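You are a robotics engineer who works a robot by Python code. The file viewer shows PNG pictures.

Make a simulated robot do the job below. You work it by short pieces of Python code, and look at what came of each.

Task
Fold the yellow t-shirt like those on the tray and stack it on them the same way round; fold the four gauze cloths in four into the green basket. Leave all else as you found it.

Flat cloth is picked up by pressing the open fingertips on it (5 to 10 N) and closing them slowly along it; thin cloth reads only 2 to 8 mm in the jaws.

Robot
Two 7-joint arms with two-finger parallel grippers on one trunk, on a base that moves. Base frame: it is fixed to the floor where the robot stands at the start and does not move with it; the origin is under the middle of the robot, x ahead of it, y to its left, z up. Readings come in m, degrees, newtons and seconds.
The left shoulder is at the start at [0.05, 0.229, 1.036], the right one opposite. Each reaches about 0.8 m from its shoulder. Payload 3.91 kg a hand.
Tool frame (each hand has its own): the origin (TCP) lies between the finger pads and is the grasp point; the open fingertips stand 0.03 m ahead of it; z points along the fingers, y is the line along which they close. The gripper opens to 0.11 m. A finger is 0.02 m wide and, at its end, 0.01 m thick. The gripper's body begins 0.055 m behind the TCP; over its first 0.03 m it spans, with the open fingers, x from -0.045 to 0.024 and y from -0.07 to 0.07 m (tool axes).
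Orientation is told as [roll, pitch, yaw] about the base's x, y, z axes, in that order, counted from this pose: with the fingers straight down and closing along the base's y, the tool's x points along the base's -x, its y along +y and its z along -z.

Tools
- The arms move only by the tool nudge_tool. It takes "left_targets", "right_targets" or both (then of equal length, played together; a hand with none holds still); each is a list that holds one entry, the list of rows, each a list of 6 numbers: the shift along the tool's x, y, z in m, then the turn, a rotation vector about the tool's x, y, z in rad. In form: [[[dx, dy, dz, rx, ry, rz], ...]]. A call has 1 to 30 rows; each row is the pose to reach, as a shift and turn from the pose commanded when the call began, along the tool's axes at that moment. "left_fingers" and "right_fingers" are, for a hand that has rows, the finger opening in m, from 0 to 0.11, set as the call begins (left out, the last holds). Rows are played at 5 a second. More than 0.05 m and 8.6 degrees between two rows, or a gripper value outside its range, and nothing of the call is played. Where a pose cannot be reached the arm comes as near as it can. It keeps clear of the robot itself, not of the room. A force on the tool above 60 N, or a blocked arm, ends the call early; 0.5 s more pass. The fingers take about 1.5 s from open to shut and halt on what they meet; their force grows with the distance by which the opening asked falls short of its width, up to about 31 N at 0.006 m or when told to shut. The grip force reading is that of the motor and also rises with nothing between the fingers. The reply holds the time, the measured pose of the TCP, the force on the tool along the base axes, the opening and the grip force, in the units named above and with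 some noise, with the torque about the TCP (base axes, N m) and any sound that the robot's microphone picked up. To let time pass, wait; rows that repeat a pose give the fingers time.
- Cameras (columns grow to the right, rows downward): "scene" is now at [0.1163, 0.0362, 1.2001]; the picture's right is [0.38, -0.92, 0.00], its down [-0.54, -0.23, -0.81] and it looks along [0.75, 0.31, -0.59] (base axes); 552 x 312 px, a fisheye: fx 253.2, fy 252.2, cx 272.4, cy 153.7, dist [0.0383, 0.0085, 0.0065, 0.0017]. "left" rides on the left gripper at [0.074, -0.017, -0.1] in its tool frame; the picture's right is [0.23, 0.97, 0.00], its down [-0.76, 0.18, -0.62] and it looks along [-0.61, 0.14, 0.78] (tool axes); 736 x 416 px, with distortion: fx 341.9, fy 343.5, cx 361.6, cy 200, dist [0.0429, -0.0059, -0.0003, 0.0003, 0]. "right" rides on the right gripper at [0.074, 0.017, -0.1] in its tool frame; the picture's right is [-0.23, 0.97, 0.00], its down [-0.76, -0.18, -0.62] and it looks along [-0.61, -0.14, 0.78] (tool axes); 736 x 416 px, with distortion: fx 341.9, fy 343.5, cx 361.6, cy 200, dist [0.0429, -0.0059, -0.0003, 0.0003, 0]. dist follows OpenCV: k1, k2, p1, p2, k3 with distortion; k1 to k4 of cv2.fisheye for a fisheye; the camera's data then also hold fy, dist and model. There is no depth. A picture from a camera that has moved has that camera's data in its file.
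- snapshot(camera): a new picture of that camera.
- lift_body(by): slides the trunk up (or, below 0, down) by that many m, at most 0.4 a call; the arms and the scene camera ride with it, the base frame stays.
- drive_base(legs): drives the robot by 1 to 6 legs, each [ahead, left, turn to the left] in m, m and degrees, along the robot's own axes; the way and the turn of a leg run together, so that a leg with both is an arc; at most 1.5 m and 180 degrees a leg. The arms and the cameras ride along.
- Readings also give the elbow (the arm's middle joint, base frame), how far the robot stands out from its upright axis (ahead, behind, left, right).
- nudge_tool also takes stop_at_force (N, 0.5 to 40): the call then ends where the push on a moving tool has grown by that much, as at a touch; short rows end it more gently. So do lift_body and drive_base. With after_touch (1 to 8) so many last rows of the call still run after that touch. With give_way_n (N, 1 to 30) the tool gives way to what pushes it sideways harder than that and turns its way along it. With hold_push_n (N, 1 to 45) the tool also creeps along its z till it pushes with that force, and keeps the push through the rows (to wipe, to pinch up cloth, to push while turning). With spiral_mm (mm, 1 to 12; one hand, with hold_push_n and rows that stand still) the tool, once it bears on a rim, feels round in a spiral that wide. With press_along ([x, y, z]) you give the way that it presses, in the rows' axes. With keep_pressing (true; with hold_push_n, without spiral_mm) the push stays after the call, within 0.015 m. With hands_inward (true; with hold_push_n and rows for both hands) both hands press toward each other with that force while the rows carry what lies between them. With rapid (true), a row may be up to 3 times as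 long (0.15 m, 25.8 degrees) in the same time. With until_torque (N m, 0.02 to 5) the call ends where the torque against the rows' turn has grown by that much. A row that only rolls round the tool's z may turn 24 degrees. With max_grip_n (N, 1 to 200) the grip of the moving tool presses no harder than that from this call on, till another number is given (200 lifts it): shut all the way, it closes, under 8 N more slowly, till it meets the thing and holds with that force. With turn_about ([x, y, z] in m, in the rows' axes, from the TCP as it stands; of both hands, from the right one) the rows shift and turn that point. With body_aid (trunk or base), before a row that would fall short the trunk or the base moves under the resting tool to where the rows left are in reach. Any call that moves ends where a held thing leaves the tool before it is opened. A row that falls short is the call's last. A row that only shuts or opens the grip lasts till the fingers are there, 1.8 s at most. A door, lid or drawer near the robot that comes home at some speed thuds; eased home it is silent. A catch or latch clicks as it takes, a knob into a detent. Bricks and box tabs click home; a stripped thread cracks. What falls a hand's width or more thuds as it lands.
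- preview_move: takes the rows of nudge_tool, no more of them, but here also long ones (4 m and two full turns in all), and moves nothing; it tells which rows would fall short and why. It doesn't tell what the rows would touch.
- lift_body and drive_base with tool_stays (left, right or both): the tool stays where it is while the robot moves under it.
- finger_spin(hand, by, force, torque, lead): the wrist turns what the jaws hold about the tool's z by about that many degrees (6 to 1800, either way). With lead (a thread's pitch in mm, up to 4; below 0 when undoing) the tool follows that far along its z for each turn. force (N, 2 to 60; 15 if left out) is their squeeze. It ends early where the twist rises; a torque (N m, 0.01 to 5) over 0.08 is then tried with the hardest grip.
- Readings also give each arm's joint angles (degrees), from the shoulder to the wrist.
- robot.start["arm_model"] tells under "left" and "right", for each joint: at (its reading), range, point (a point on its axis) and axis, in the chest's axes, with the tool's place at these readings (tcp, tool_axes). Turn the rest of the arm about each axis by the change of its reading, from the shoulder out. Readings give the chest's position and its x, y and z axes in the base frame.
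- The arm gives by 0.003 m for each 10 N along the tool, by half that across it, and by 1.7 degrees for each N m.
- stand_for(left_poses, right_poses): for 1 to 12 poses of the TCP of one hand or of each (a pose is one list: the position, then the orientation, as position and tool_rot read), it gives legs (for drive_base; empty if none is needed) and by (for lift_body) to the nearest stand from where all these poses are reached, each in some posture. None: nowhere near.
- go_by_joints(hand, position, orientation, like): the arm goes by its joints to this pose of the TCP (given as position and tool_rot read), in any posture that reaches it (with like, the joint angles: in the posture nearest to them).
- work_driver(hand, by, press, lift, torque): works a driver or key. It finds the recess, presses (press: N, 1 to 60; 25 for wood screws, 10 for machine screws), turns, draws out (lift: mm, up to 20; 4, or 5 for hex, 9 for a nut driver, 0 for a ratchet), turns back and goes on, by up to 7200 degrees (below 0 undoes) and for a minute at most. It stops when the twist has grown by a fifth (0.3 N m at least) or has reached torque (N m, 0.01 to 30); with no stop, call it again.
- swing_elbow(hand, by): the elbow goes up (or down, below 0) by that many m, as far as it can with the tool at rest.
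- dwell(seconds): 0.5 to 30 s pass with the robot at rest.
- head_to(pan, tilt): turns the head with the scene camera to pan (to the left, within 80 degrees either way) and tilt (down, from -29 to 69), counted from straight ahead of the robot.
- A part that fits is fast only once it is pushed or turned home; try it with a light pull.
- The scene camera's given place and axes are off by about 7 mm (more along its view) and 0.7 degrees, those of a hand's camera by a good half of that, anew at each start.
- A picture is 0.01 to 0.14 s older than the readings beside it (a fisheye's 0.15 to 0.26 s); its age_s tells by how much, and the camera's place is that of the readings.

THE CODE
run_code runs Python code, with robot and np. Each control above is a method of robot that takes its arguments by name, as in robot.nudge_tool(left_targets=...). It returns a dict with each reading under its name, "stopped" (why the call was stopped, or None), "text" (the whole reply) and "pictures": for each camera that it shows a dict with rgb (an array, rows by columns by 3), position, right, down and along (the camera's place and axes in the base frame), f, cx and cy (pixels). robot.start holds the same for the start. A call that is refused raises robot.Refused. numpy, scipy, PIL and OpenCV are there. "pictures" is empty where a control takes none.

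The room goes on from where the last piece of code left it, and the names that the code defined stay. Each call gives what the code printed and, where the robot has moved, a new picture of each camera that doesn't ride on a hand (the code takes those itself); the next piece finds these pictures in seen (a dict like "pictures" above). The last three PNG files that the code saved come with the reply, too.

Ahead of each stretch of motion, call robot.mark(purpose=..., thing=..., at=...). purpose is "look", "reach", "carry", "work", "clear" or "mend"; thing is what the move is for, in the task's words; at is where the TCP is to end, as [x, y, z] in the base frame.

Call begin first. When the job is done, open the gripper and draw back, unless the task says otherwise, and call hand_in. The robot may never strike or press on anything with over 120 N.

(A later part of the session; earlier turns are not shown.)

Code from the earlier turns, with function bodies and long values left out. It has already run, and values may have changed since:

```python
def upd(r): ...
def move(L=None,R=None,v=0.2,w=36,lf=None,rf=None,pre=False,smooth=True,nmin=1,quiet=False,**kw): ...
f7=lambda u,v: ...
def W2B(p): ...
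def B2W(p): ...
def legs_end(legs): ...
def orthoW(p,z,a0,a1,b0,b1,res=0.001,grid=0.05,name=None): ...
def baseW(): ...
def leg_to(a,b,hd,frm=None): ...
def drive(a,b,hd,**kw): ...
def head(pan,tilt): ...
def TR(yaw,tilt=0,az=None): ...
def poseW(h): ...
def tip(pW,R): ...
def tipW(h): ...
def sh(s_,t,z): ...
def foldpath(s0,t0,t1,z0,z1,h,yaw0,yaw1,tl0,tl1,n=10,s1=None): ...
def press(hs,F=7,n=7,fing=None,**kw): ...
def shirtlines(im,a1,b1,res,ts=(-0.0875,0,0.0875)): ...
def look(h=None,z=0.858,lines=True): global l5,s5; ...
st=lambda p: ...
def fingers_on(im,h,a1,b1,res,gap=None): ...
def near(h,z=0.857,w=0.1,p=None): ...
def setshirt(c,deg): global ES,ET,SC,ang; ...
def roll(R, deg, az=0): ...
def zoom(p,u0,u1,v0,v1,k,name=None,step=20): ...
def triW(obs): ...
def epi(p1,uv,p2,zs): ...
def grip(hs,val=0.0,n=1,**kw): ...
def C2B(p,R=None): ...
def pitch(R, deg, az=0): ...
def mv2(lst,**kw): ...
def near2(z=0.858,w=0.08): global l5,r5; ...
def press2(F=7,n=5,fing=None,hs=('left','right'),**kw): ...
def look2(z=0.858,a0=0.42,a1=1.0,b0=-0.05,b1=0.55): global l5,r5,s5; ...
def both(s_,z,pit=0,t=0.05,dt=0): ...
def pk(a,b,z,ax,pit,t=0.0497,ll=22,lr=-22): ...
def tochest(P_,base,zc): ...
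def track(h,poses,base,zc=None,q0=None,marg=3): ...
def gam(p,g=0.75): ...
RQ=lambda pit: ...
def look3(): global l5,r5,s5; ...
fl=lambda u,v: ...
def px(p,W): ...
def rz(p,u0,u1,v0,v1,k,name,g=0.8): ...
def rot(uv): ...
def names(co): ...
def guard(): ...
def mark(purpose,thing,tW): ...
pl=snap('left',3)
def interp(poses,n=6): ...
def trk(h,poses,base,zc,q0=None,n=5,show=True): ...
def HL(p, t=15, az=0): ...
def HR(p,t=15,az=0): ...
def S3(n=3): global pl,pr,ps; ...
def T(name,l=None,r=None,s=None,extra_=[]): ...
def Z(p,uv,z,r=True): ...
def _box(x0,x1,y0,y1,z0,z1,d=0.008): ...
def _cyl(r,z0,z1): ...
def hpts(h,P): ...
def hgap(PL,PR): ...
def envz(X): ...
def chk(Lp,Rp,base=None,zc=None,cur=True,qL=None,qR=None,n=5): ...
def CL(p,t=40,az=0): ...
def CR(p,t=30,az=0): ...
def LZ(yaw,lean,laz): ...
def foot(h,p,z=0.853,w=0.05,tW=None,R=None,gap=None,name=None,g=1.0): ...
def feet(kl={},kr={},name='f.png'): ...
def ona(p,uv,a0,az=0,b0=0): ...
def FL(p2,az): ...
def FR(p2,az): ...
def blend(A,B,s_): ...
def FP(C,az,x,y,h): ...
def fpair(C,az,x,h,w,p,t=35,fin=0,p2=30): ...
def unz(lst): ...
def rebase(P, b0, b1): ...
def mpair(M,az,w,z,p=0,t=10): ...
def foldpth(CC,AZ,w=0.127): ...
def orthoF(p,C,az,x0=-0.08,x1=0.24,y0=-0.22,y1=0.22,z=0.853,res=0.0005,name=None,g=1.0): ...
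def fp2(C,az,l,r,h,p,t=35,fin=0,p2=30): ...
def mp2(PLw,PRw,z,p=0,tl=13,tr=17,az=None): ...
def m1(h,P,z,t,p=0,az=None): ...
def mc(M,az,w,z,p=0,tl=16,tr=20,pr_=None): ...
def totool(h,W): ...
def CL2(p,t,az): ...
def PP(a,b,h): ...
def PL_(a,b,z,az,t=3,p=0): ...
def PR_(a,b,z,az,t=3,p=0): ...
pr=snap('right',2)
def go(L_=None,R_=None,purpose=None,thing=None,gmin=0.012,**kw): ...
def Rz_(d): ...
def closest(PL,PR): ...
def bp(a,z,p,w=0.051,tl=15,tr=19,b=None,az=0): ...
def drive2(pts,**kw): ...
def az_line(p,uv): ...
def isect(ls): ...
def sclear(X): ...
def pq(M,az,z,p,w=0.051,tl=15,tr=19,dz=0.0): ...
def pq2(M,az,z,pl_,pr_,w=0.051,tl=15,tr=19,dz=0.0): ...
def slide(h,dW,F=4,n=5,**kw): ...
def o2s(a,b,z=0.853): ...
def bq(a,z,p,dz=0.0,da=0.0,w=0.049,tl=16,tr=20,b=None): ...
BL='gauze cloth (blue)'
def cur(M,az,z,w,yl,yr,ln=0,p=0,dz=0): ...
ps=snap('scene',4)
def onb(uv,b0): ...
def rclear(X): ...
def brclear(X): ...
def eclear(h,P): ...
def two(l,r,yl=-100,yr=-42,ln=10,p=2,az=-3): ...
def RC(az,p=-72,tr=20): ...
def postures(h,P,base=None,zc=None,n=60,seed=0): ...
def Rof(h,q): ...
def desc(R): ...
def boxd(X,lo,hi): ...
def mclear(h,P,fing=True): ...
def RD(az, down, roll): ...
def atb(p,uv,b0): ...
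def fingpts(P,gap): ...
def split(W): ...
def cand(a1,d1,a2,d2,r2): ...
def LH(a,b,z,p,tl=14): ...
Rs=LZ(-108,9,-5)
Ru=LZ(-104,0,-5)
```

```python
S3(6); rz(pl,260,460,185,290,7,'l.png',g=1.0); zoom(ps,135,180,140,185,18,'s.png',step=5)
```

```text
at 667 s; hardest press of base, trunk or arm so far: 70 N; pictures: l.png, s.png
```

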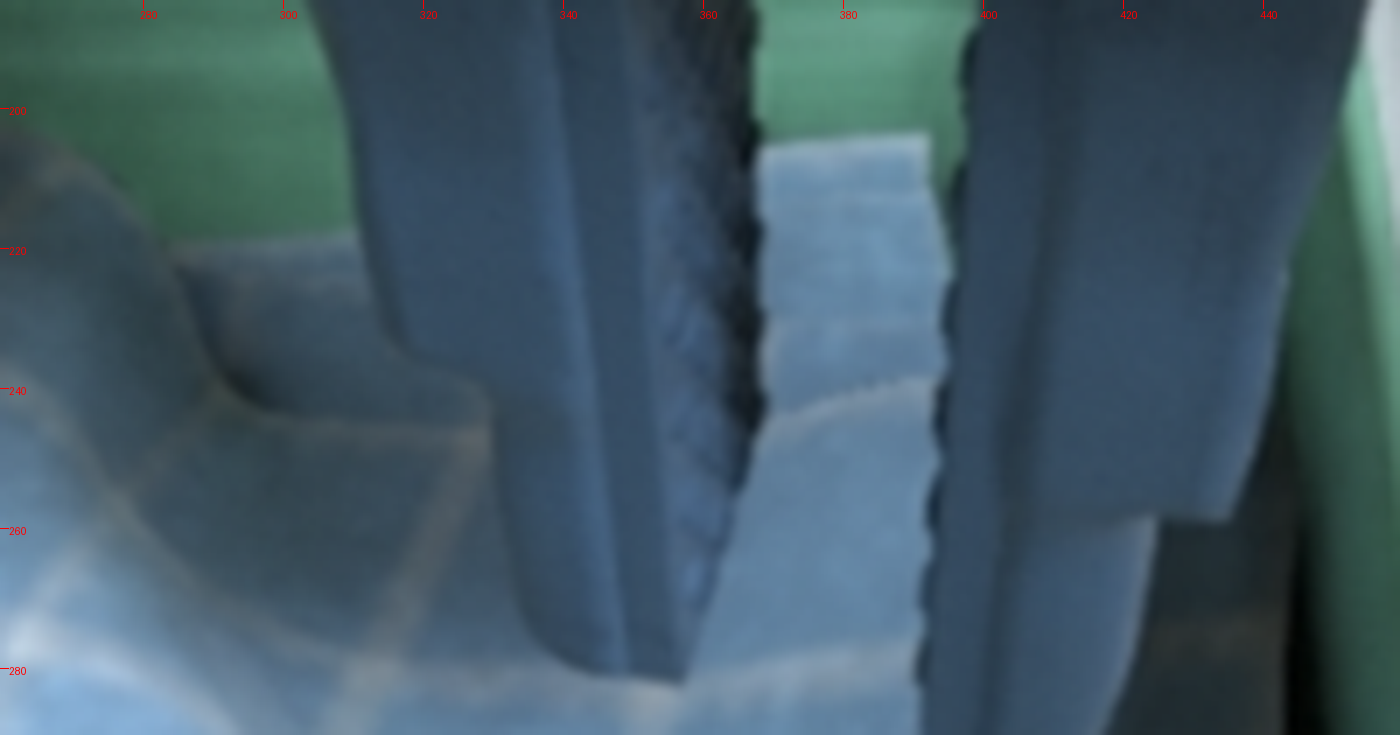

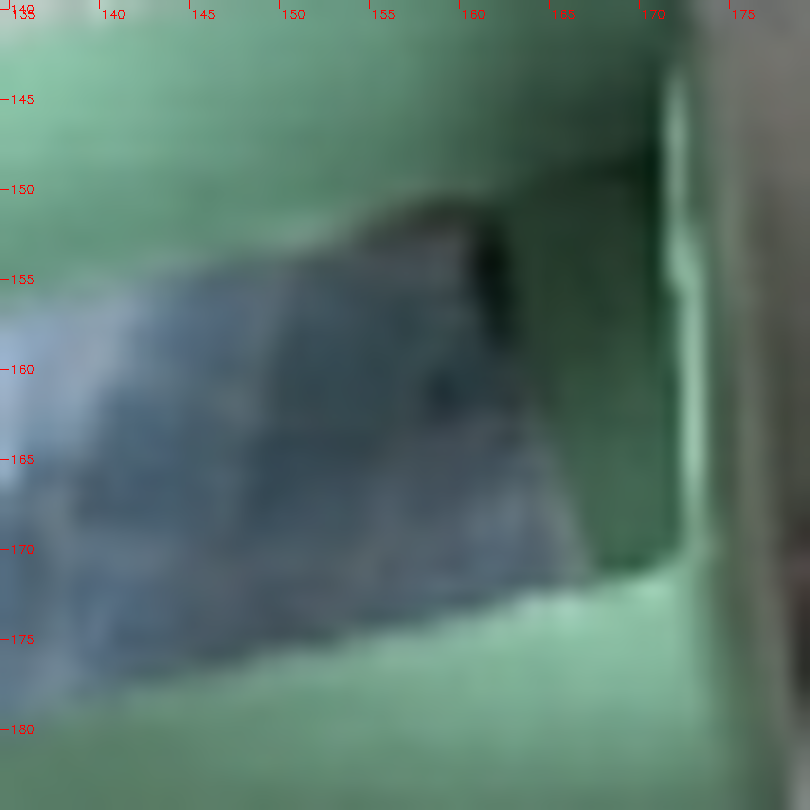

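```python
Rq2=LZ(-95,6,-17)
ok=go([tip([0.892,-0.26,0.915],Rq2),tip([0.894,-0.274,0.885],Rq2),tip([0.894,-0.274,0.863],Rq2)],None,'mend',BL,v=0.09,lf=0.0)
press('left',3,3); slide('left',(0.008,-0.020),3,5)
t_=tipW('left'); go([tip([t_[0],t_[1],0.885],Rq2),tip([0.885,-0.275,0.95],LZ(-110,8,-17))],None,'clear',BL,v=0.09)
S3(4); rz(pl,150,650,150,416,3,'l.png',g=0.8); zoom(ps,95,185,130,205,10,'s.png',step=10)
```

```text
min gap 0.142 env 0.031 elbR b -0.66
preview 9 rows: every row is in reach
  > left joints allow a turn about the tool's z of: [100.0, -240.0]
  > hardest press of base, trunk or arm so far: 70 N
  > stops so far: 2
  left [0.932, -0.0356, 0.8929] [6.0, -1.1, -80.1] F [-0.3, 0.8, 0.4] gap 0.0 21.3 q [85.7, 27.8, -98.2, 37.3, 94.3, -74.9, -65.5]
  t 669.2 base [0.2561, -0.3097, -5.0] chest [0.2574, -0.308, 1.1519]
  > left_mean force: [-0.29, 0.77, 0.64]
  > right_mean force: [-0.08, 0.23, 0.03]
  > left joints allow a turn about the tool's z of: [100.0, -230.0]
  > hardest press of base, trunk or arm so far: 70 N
  > stops so far: 2
  left tip [ 0.8949 -0.2736  0.8605] F [-0.3, 0.7, 1.8] gap 0.0 21.0 t 670.1
  left tip [ 0.9023 -0.2936  0.86  ] F [-0.9, 1.8, 2.8] gap 0.0 21.0 t 671.6
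min gap 0.128 env 0.028 elbR b -0.66
preview 7 rows: every row is in reach
  > left joints allow a turn about the tool's z of: [90.0, -240.0]
  > hardest press of base, trunk or arm so far: 70 N
  > stops so far: 2
  left [0.921, -0.038, 0.9785] [8.3, 0.1, -95.2] F [-0.5, 0.8, 0.3] gap 0.0 21.3 q [93.5, 34.6, -94.7, 50.6, 91.6, -81.7, -74.2]
  t 673.5 base [0.2561, -0.3097, -5.0] chest [0.2574, -0.3081, 1.1519]
at 673 s; hardest press of base, trunk or arm so far: 70 N; pictures: scene, l.png, s.png
```

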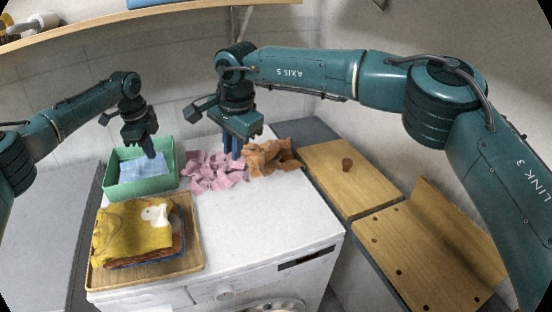

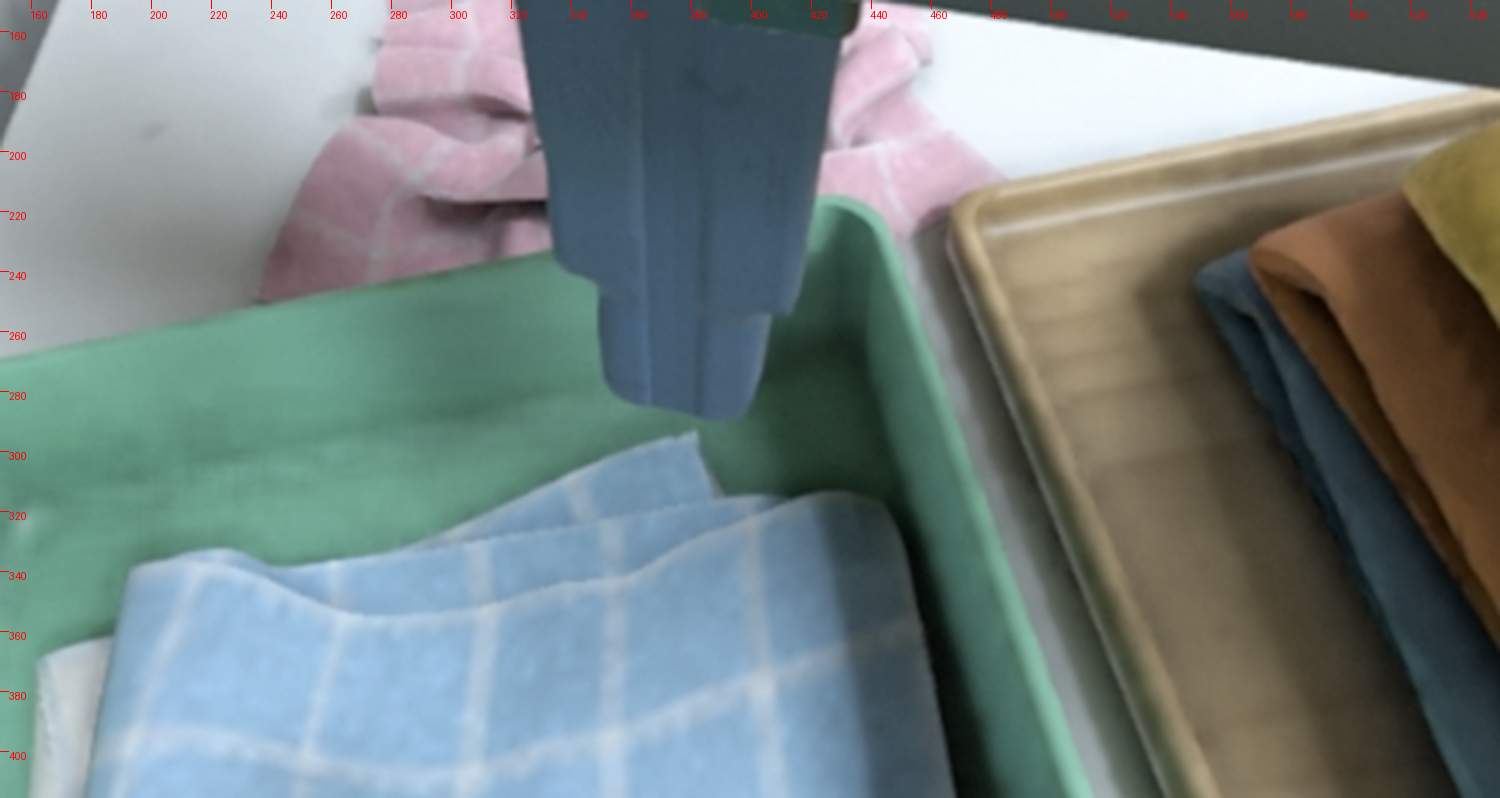

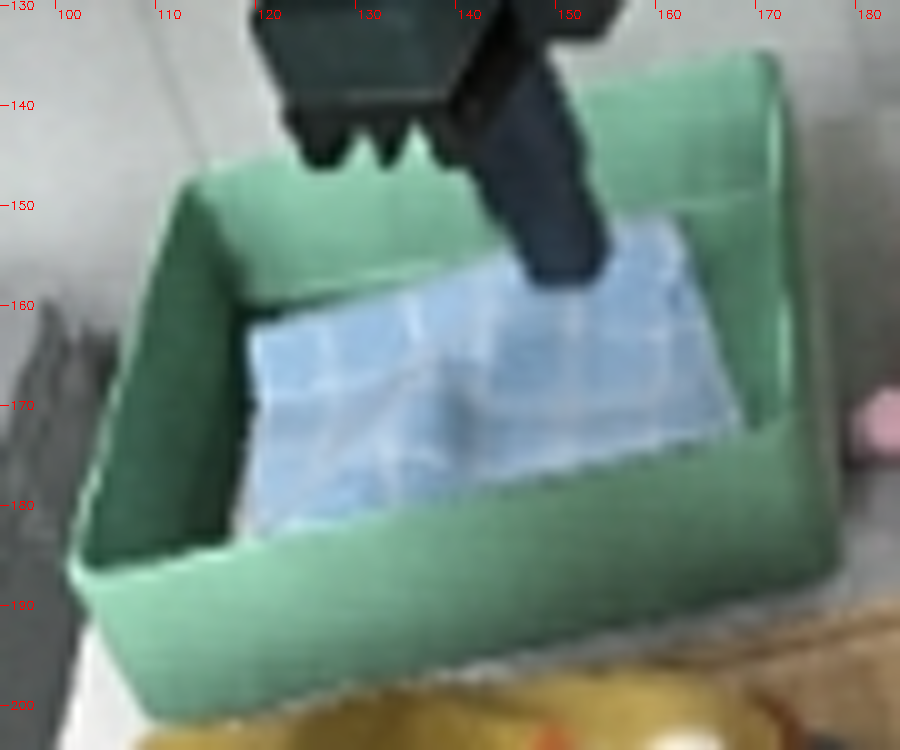

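```python
PK='gauze cloth (pink)'; OR='gauze cloth (orange)'
S3(6); rz(pr,60,440,170,416,4,'r.png',g=1.3); zoom(ps,170,310,125,205,10,'s.png',step=10); orthoW(ps,0.86,0.72,1.06,-0.76,-0.30,res=0.0004,grid=0.02,name='o.png');
```

```text
at 673 s; hardest press of base, trunk or arm so far: 70 N; pictures: r.png, s.png, o.png
```

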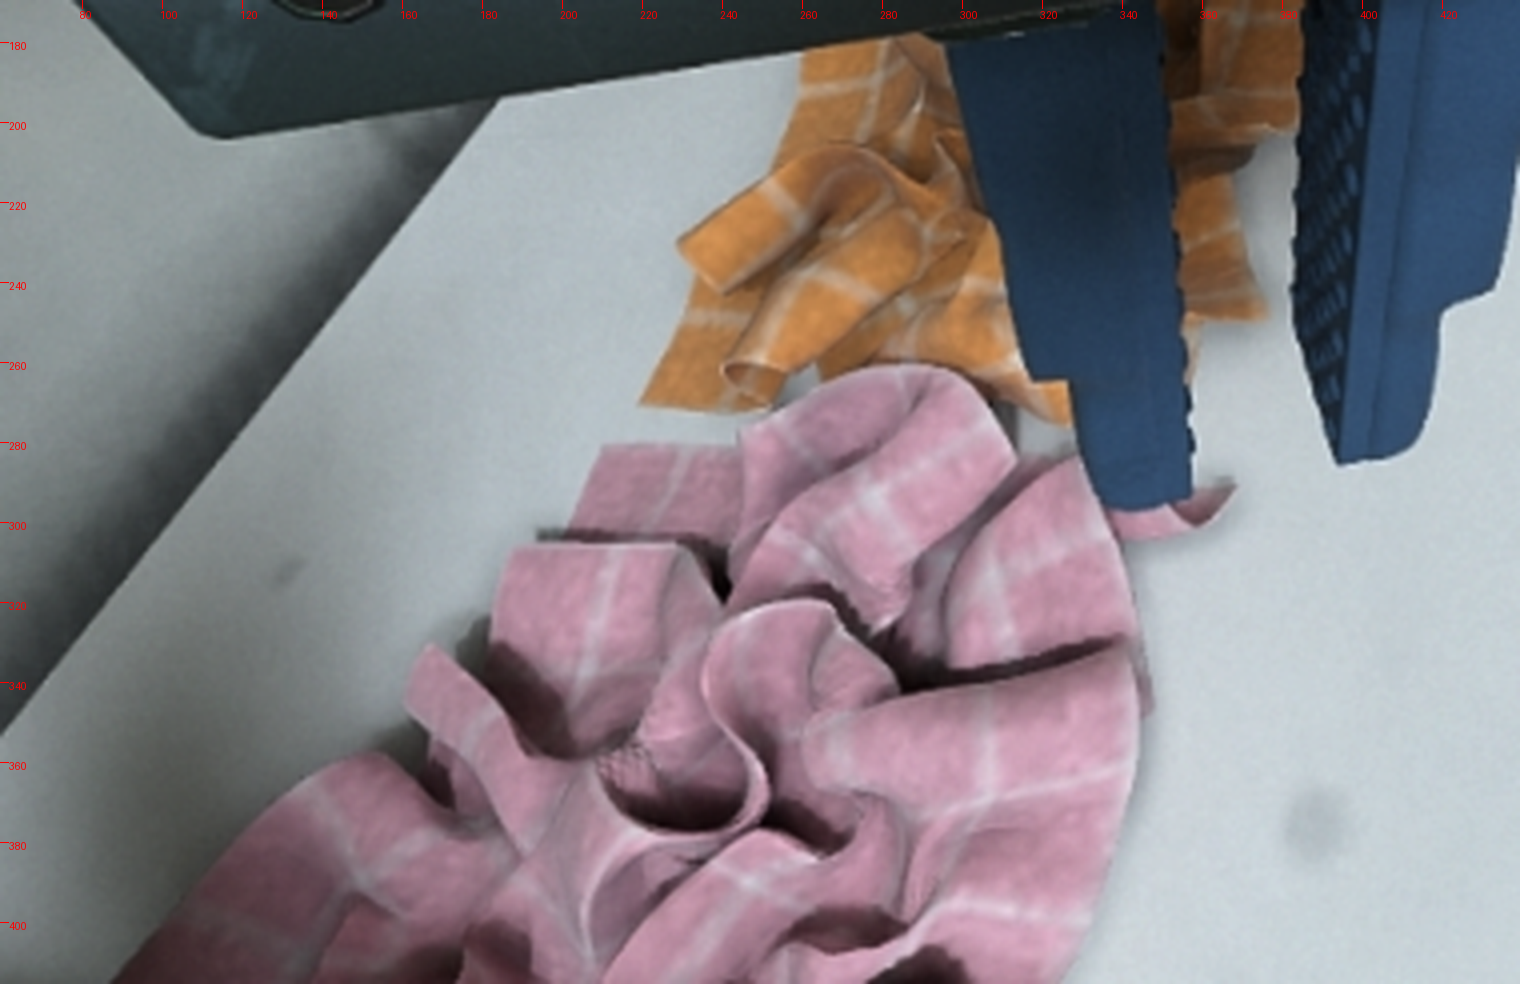

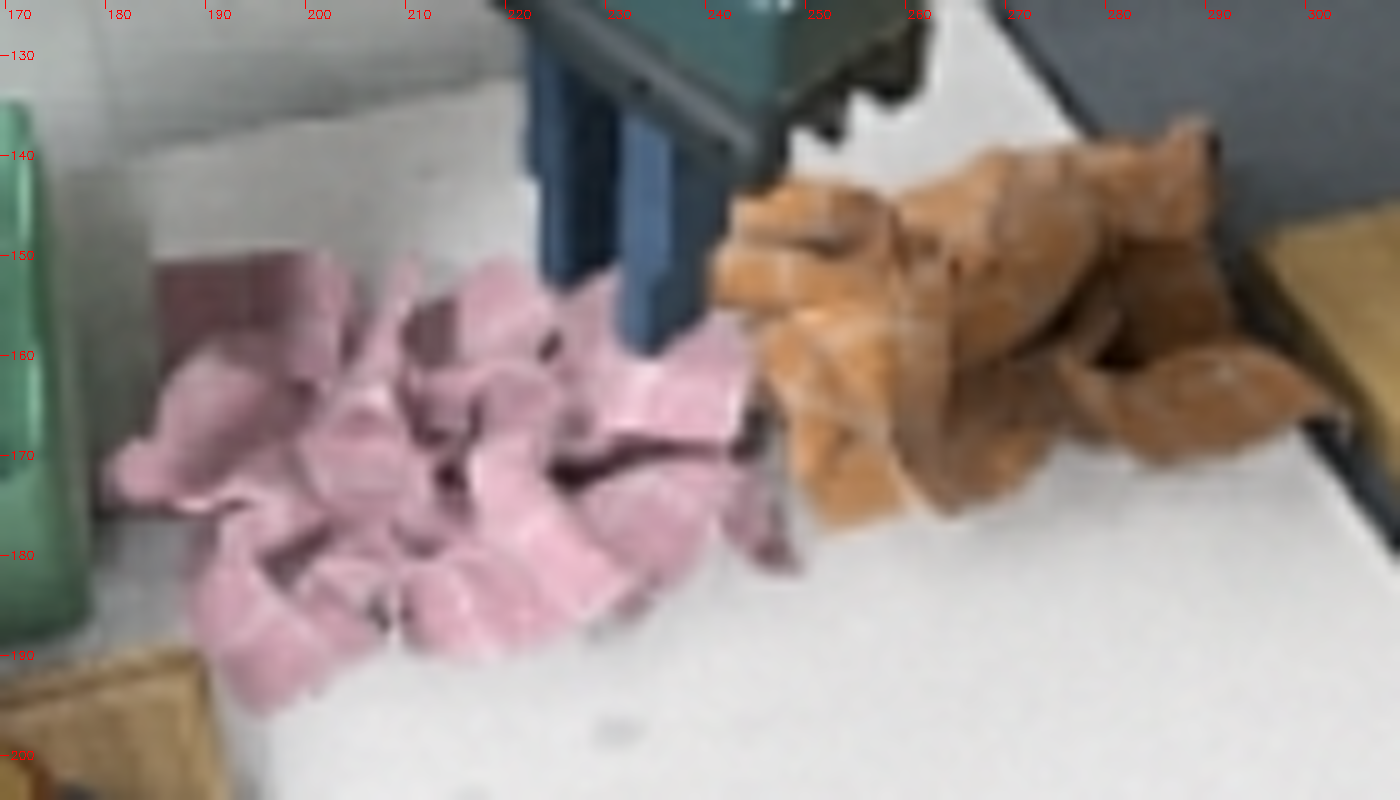

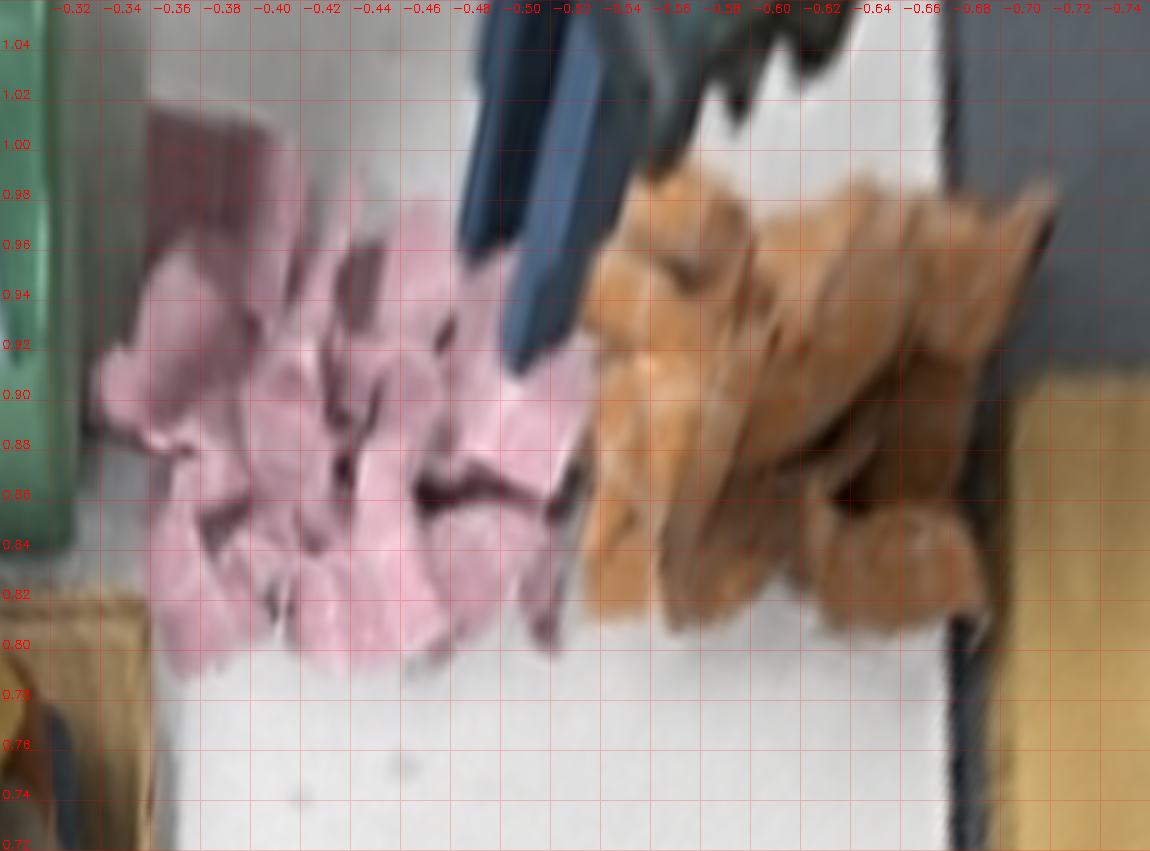

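```python
Lp=[tip([0.85,-0.32,0.965],LZ(-110,9,-10)),tip([0.803,-0.372,0.945],LZ(-110,8,0))]
Rp=[tip([0.745,-0.51,0.98],LZ(-40,15,0)),tip([0.765,-0.525,0.94],LZ(-15,14,5))]
qL,qR=chk(Lp,Rp)
for bs in[(0.171,-0.383,-10),(0.174,-0.40,0)]: qL,qR=chk([Lp[-1]]*2,[Rp[-1]]*2,base=bs,cur=False,qL=qL,qR=qR)
chk([Lp[-1],tip([0.808,-0.378,0.85],LZ(-110,0,0))],[Rp[-1],tip([0.806,-0.52,0.85],LZ(-5,0,0))],base=(0.174,-0.40,0),cur=False,qL=qL,qR=qR)
chk([Lp[-1],tip([0.808,-0.378,0.85],LZ(-110,0,0))],[Rp[-1],tip([0.806,-0.52,0.85],LZ(-5,0,0))],base=(0.174,-0.40,-2.5),cur=False,qL=qL,qR=qR);
```

```text
0 L 0.000 [93, 34, -95, 50, 92, -82, -75] R 0.000 [105, -5, -105, 55, -73, 73, -83] elbR b -0.66 z 1.23 elbL z 1.17 gap 0.134 env 0.080 0.137
1 L 0.000 [96, 34, -95, 62, 90, -83, -63] R 0.000 [104, -3, -107, 56, -78, 71, -103] elbR b -0.67 z 1.22 elbL z 1.17 gap 0.100 env 0.064 0.137
2 L 0.000 [95, 31, -97, 70, 89, -83, -51] R 0.000 [97, -5, -107, 46, -79, 70, -135] elbR b -0.67 z 1.18 elbL z 1.17 gap 0.043 env 0.068 0.139
0 L 0.000 [94, 17, -96, 58, 89, -83, -58] R 0.000 [101, 10, -110, 64, -81, 68, -122] elbR b -0.71 z 1.20 elbL z 1.17 gap 0.043 env 0.094 0.140
1 L 0.000 [94, 17, -96, 58, 89, -83, -58] R 0.000 [101, 10, -110, 64, -81, 68, -122] elbR b -0.71 z 1.20 elbL z 1.17 gap 0.043 env 0.094 0.140
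0 L 0.000 [93, 0, -95, 42, 90, -83, -68] R 0.000 [105, 24, -113, 78, -84, 67, -112] elbR b -0.74 z 1.22 elbL z 1.17 gap 0.043 env 0.094 0.140
1 L 0.000 [93, 0, -95, 42, 90, -83, -68] R 0.000 [105, 24, -113, 78, -84, 67, -112] elbR b -0.74 z 1.22 elbL z 1.17 gap 0.043 env 0.094 0.140
0 L 0.000 [93, 0, -95, 42, 90, -83, -68] R 0.000 [105, 24, -113, 78, -84, 67, -112] elbR b -0.74 z 1.22 elbL z 1.17 gap 0.043 env 0.094 0.140
1 L 0.012 [82, -18, -94, 5, 92, -81, -89] R 0.000 [87, 4, -110, 32, -74, 77, -149] elbR b -0.73 z 1.13 elbL z 1.11 gap 0.010 env 0.056 0.084
0 L 0.000 [93, 6, -95, 48, 90, -83, -65] R 0.000 [104, 20, -112, 75, -83, 67, -114] elbR b -0.73 z 1.22 elbL z 1.17 gap 0.043 env 0.094 0.140
1 L 0.003 [82, -13, -95, 8, 92, -82, -87] R 0.000 [85, -4, -110, 20, -73, 79, -154] elbR b -0.72 z 1.12 elbL z 1.11 gap 0.010 env 0.056 0.084
at 673 s; hardest press of base, trunk or arm so far: 70 N; pictures: none, as the robot has not moved
```

```python
Lp=[tip([0.85,-0.32,0.965],LZ(-108,9,-10)),tip([0.803,-0.372,0.93],LZ(-105,4,0))]
Rp=[tip([0.745,-0.51,0.98],LZ(-40,16,0)),tip([0.768,-0.525,0.93],LZ(-15,16,5))]
ok=go(Lp,Rp,'reach',PK,v=0.12,lf=0.028,rf=0.03)
if ok: drive2([(0.174,-0.395,-7)],tool_stays='both')
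print(tipW('left'),tipW('right'))
S3(4); rz(pr,150,600,130,416,3,'r.png',g=1.3); rz(pl,150,600,130,416,3,'l.png',g=1.3); zoom(ps,225,365,125,205,10,'s.png',step=10)
```

```text
min gap 0.048 env 0.064 elbR b -0.67
preview 8 rows: every row is in reach
  > left joints allow a turn about the tool's z of: [120.0, -220.0]
  > right joints allow a turn about the tool's z of: [310.0, -40.0]
  > hardest press of base, trunk or arm so far: 70 N
  > stops so far: 2
  left [0.8692, -0.1566, 0.9585] [3.9, 1.1, -90.3] F [-0.1, 0.8, 0.2] gap 0.0281 0.0 q [94.3, 28.7, -98.6, 65.6, 92.7, -83.5, -48.7]
  right [0.8687, -0.3144, 0.9588] [5.7, -14.9, -0.7] F [0.1, 0.3, 0.4] gap 0.0304 0.0 q [96.6, -3.3, -106.9, 49.1, -80.7, 67.2, -132.9]
  t 675.6 base [0.2561, -0.3097, -5.0] chest [0.2576, -0.3078, 1.1502]
  > hardest press of base, trunk or arm so far: 70 N
  > stops so far: 2
  left [0.8691, -0.1563, 0.9587] [3.9, 1.2, -90.0] F [-0.5, 0.6, 0.1] gap 0.0281 0.1 q [93.1, 10.4, -97.9, 49.5, 94.1, -83.8, -59.0]
  right [0.8687, -0.3137, 0.959] [5.8, -15.0, -0.8] F [0.3, 0.7, 0.3] gap 0.0304 0.0 q [101.3, 15.3, -110.6, 71.4, -84.9, 65.2, -116.1]
  t 678.0 base [0.2711, -0.3359, 7.8] chest [0.2707, -0.3363, 1.1498]
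  legs [[0.012, -0.028, 12.8]] took 2.4 baseW [ 0.176 -0.394 -7.   ]
[ 0.8025 -0.373   0.9288] [ 0.768  -0.5244  0.9302]
at 678 s; hardest press of base, trunk or arm so far: 70 N; pictures: scene, r.png, l.png, s.png
```

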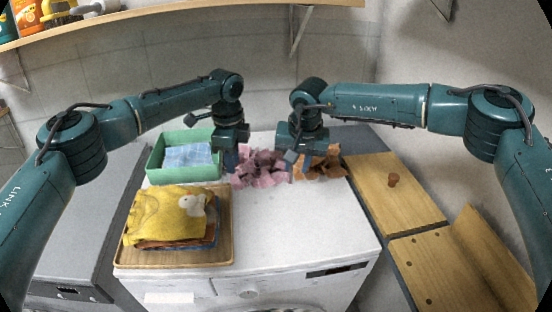

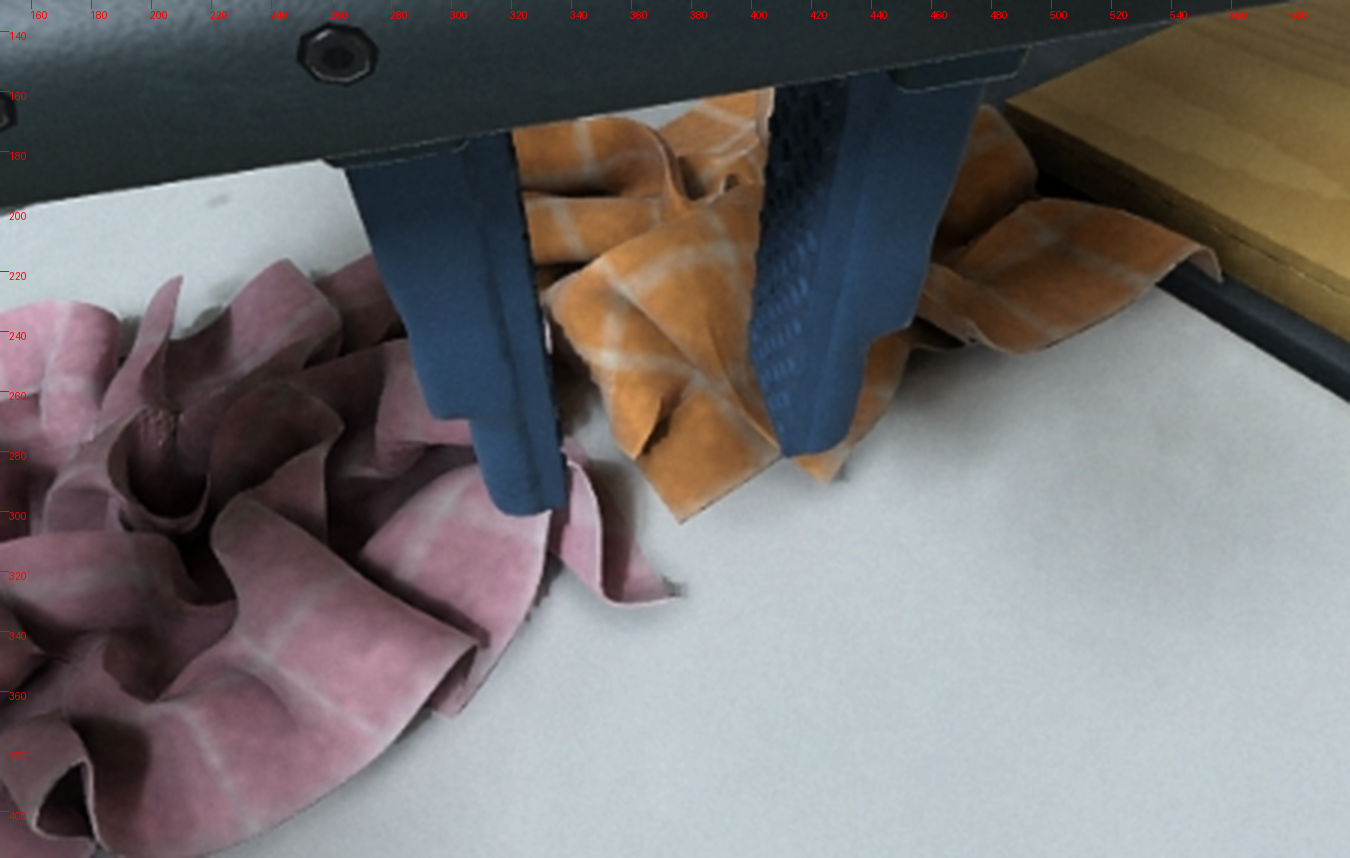

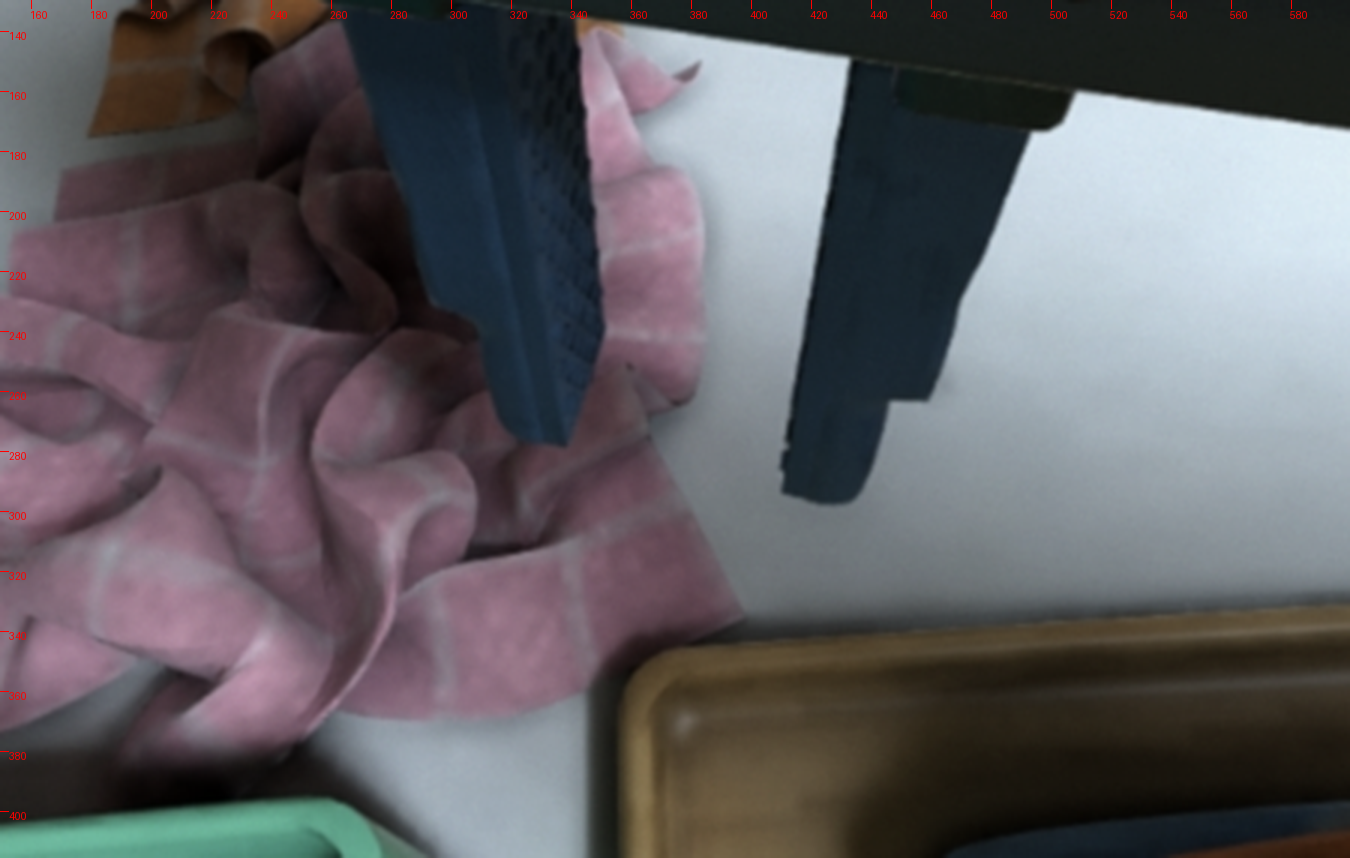

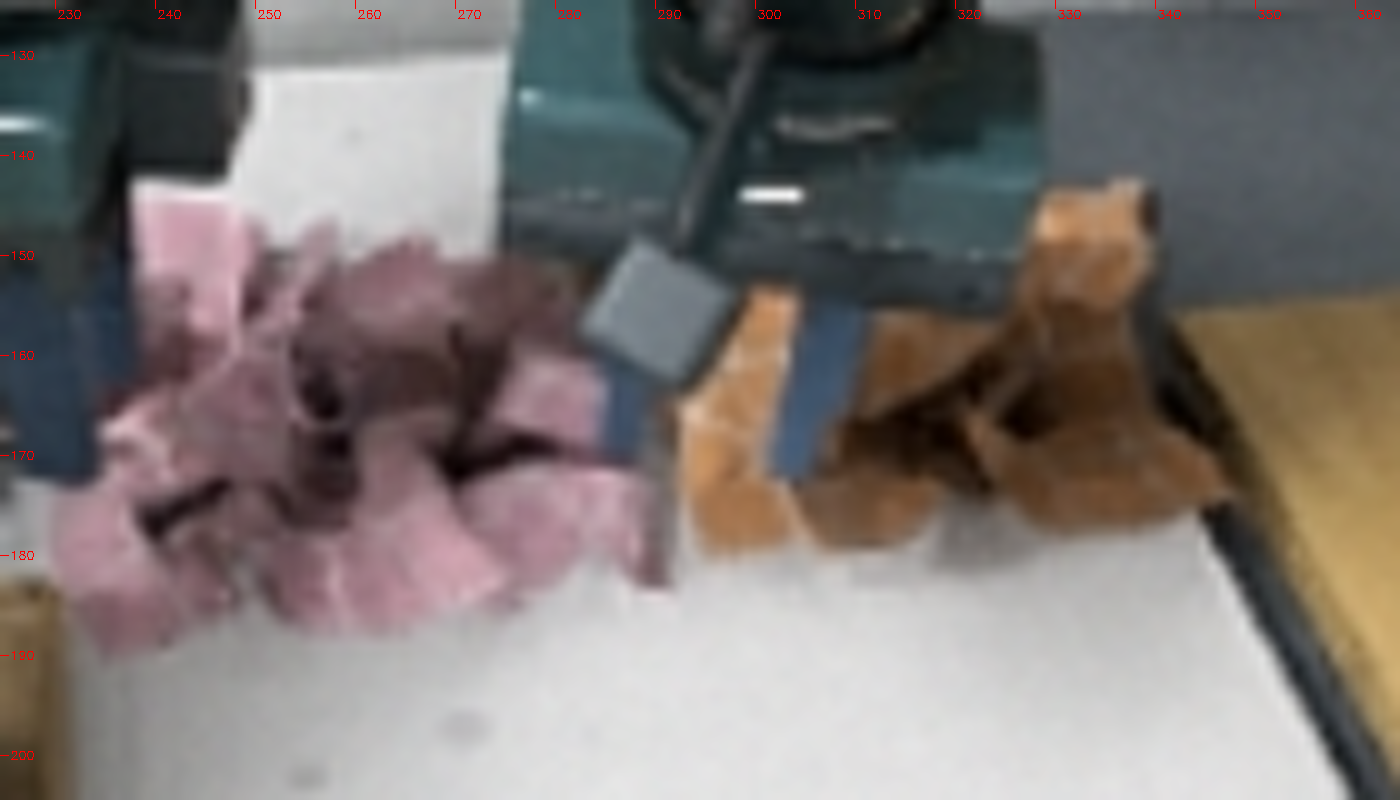

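```python
rz(pr,310,400,265,345,12,'r.png',g=1.2); rz(pl,330,400,128,185,14,'l.png',g=1.2)
T('tip',r=(376,328),l=(383,151)); T('bend',r=(351,327),l=(376,157)); T('top',r=(340,280),l=(349,140)); T('base',r=(337,313),l=(361,167))
print(Z(pr,(376,328),0.852),Z(pl,(383,151),0.852), Z(pl,(398,336),0.852))
foot('left',pl,z=0.852,w=0.05,tW=[0.815,-0.375,0.852],R=LZ(-105,0,0),gap=0.026,name='f.png');
```

```text
tip [ 0.7924 -0.5266  0.8562] [0.0024, 0.0024]
bend [ 0.7983 -0.5131  0.8616] [0.0028, 0.0028]
top [ 0.8202 -0.5184  0.8783] [0.0016, 0.0016]
base [ 0.8131 -0.5086  0.8579] [0.0006, 0.0006]
[ 0.7927 -0.5259  0.852 ] [ 0.794 -0.534  0.852] [ 0.7928 -0.3685  0.852 ]
at 678 s; hardest press of base, trunk or arm so far: 70 N; pictures: r.png, l.png, f.png
```

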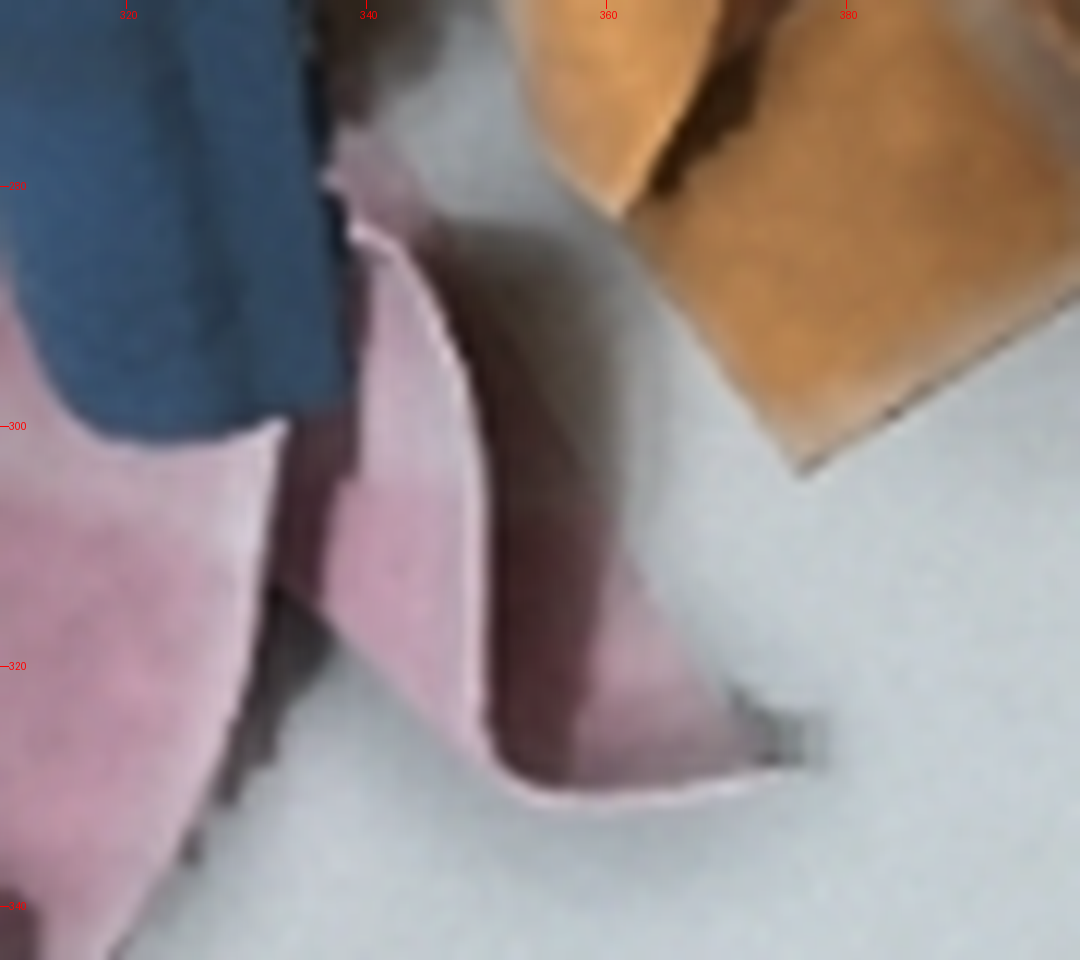

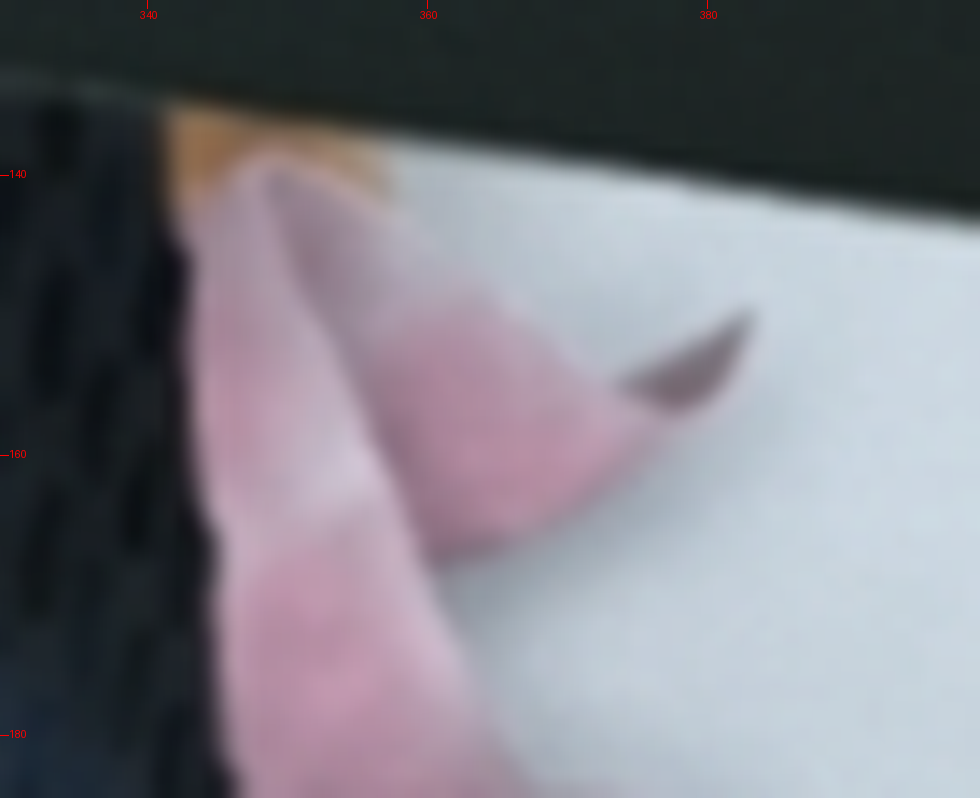

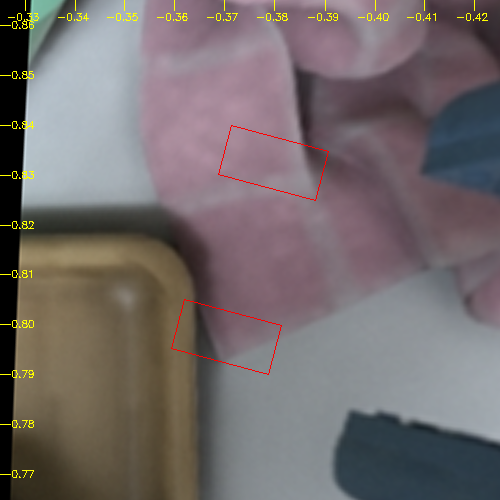

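```python
print(Z(pr,(376,303),0.852),Z(pr,(299,368),0.853))
RL=LZ(-94,0.8,-15); RR_=LZ(-180,9,12)
Lp=[tip([0.806,-0.370,0.93],LZ(-98,4,-30)),tip([0.812,-0.372,0.91],LZ(-95,3,-30)),tip([0.818,-0.377,0.878],RL)]
Rp=[tip([0.778,-0.54,0.93],LZ(-75,14,15)),tip([0.79,-0.535,0.92],LZ(-135,11,20)),tip([0.795,-0.519,0.895],RR_)]
chk(Lp+[tip([0.818,-0.377,0.85],RL)],Rp+[tip([0.80,-0.519,0.853],RR_)]);
```

```text
[ 0.8096 -0.5347  0.852 ] [ 0.7935 -0.4751  0.853 ]
0 L 0.000 [93, 11, -98, 50, 94, -84, -59] R 0.000 [101, 15, -111, 71, -85, 65, -116] elbR b -0.73 z 1.20 elbL z 1.16 gap 0.047 env 0.099 0.148
1 L 0.000 [93, 12, -97, 49, 95, -83, -54] R 0.000 [101, 15, -111, 66, -79, 66, -63] elbR b -0.73 z 1.20 elbL z 1.16 gap 0.033 env 0.097 0.136
2 L 0.000 [91, 9, -97, 43, 95, -83, -54] R 0.000 [99, 10, -113, 56, -73, 67, -10] elbR b -0.72 z 1.19 elbL z 1.15 gap 0.034 env 0.086 0.127
3 L 0.000 [87, 2, -98, 31, 95, -83, -59] R 0.000 [97, 4, -116, 48, -70, 67, 34] elbR b -0.70 z 1.18 elbL z 1.13 gap 0.030 env 0.087 0.119
4 L 0.000 [84, 1, -99, 28, 95, -80, -60] R 0.000 [92, 2, -117, 43, -71, 65, 32] elbR b -0.67 z 1.15 elbL z 1.12 gap 0.030 env 0.059 0.077
at 678 s; hardest press of base, trunk or arm so far: 70 N; pictures: none, as the robot has not moved
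```

```python
ok=go(Lp,Rp,'reach',PK,v=0.1,w=40,lf=0.026,rf=0.026)
S3(4); rz(pr,250,520,130,330,5,'r.png',g=1.1); foot('left',pl,z=0.852,w=0.05,tW=[0.818,-0.377,0.852],name='f.png'); foot('right',pr,z=0.854,w=0.05,tW=[0.799,-0.519,0.853],name='f2.png');
```

```text
min gap 0.030 env 0.085 elbR b -0.73
preview 22 rows: every row is in reach
  > left joints allow a turn about the tool's z of: [110.0, -230.0]
  > right joints allow a turn about the tool's z of: [140.0, -200.0]
  > hardest press of base, trunk or arm so far: 70 N
  > stops so far: 2
  left [0.8869, -0.1553, 0.9075] [1.0, 0.0, -79.1] F [-0.4, 1.0, 0.1] gap 0.0249 0.1 q [86.6, 1.7, -96.6, 30.1, 93.6, -82.8, -58.6]
  right [0.8968, -0.3009, 0.9245] [-2.0, 8.7, -165.6] F [0.2, 0.4, 0.1] gap 0.0264 0.1 q [96.2, 4.4, -114.9, 48.0, -71.9, 68.2, 34.1]
  t 682.9 base [0.2711, -0.3358, 7.8] chest [0.2708, -0.3362, 1.1495]
at 683 s; hardest press of base, trunk or arm so far: 70 N; pictures: scene, r.png, f.png, f2.png
```

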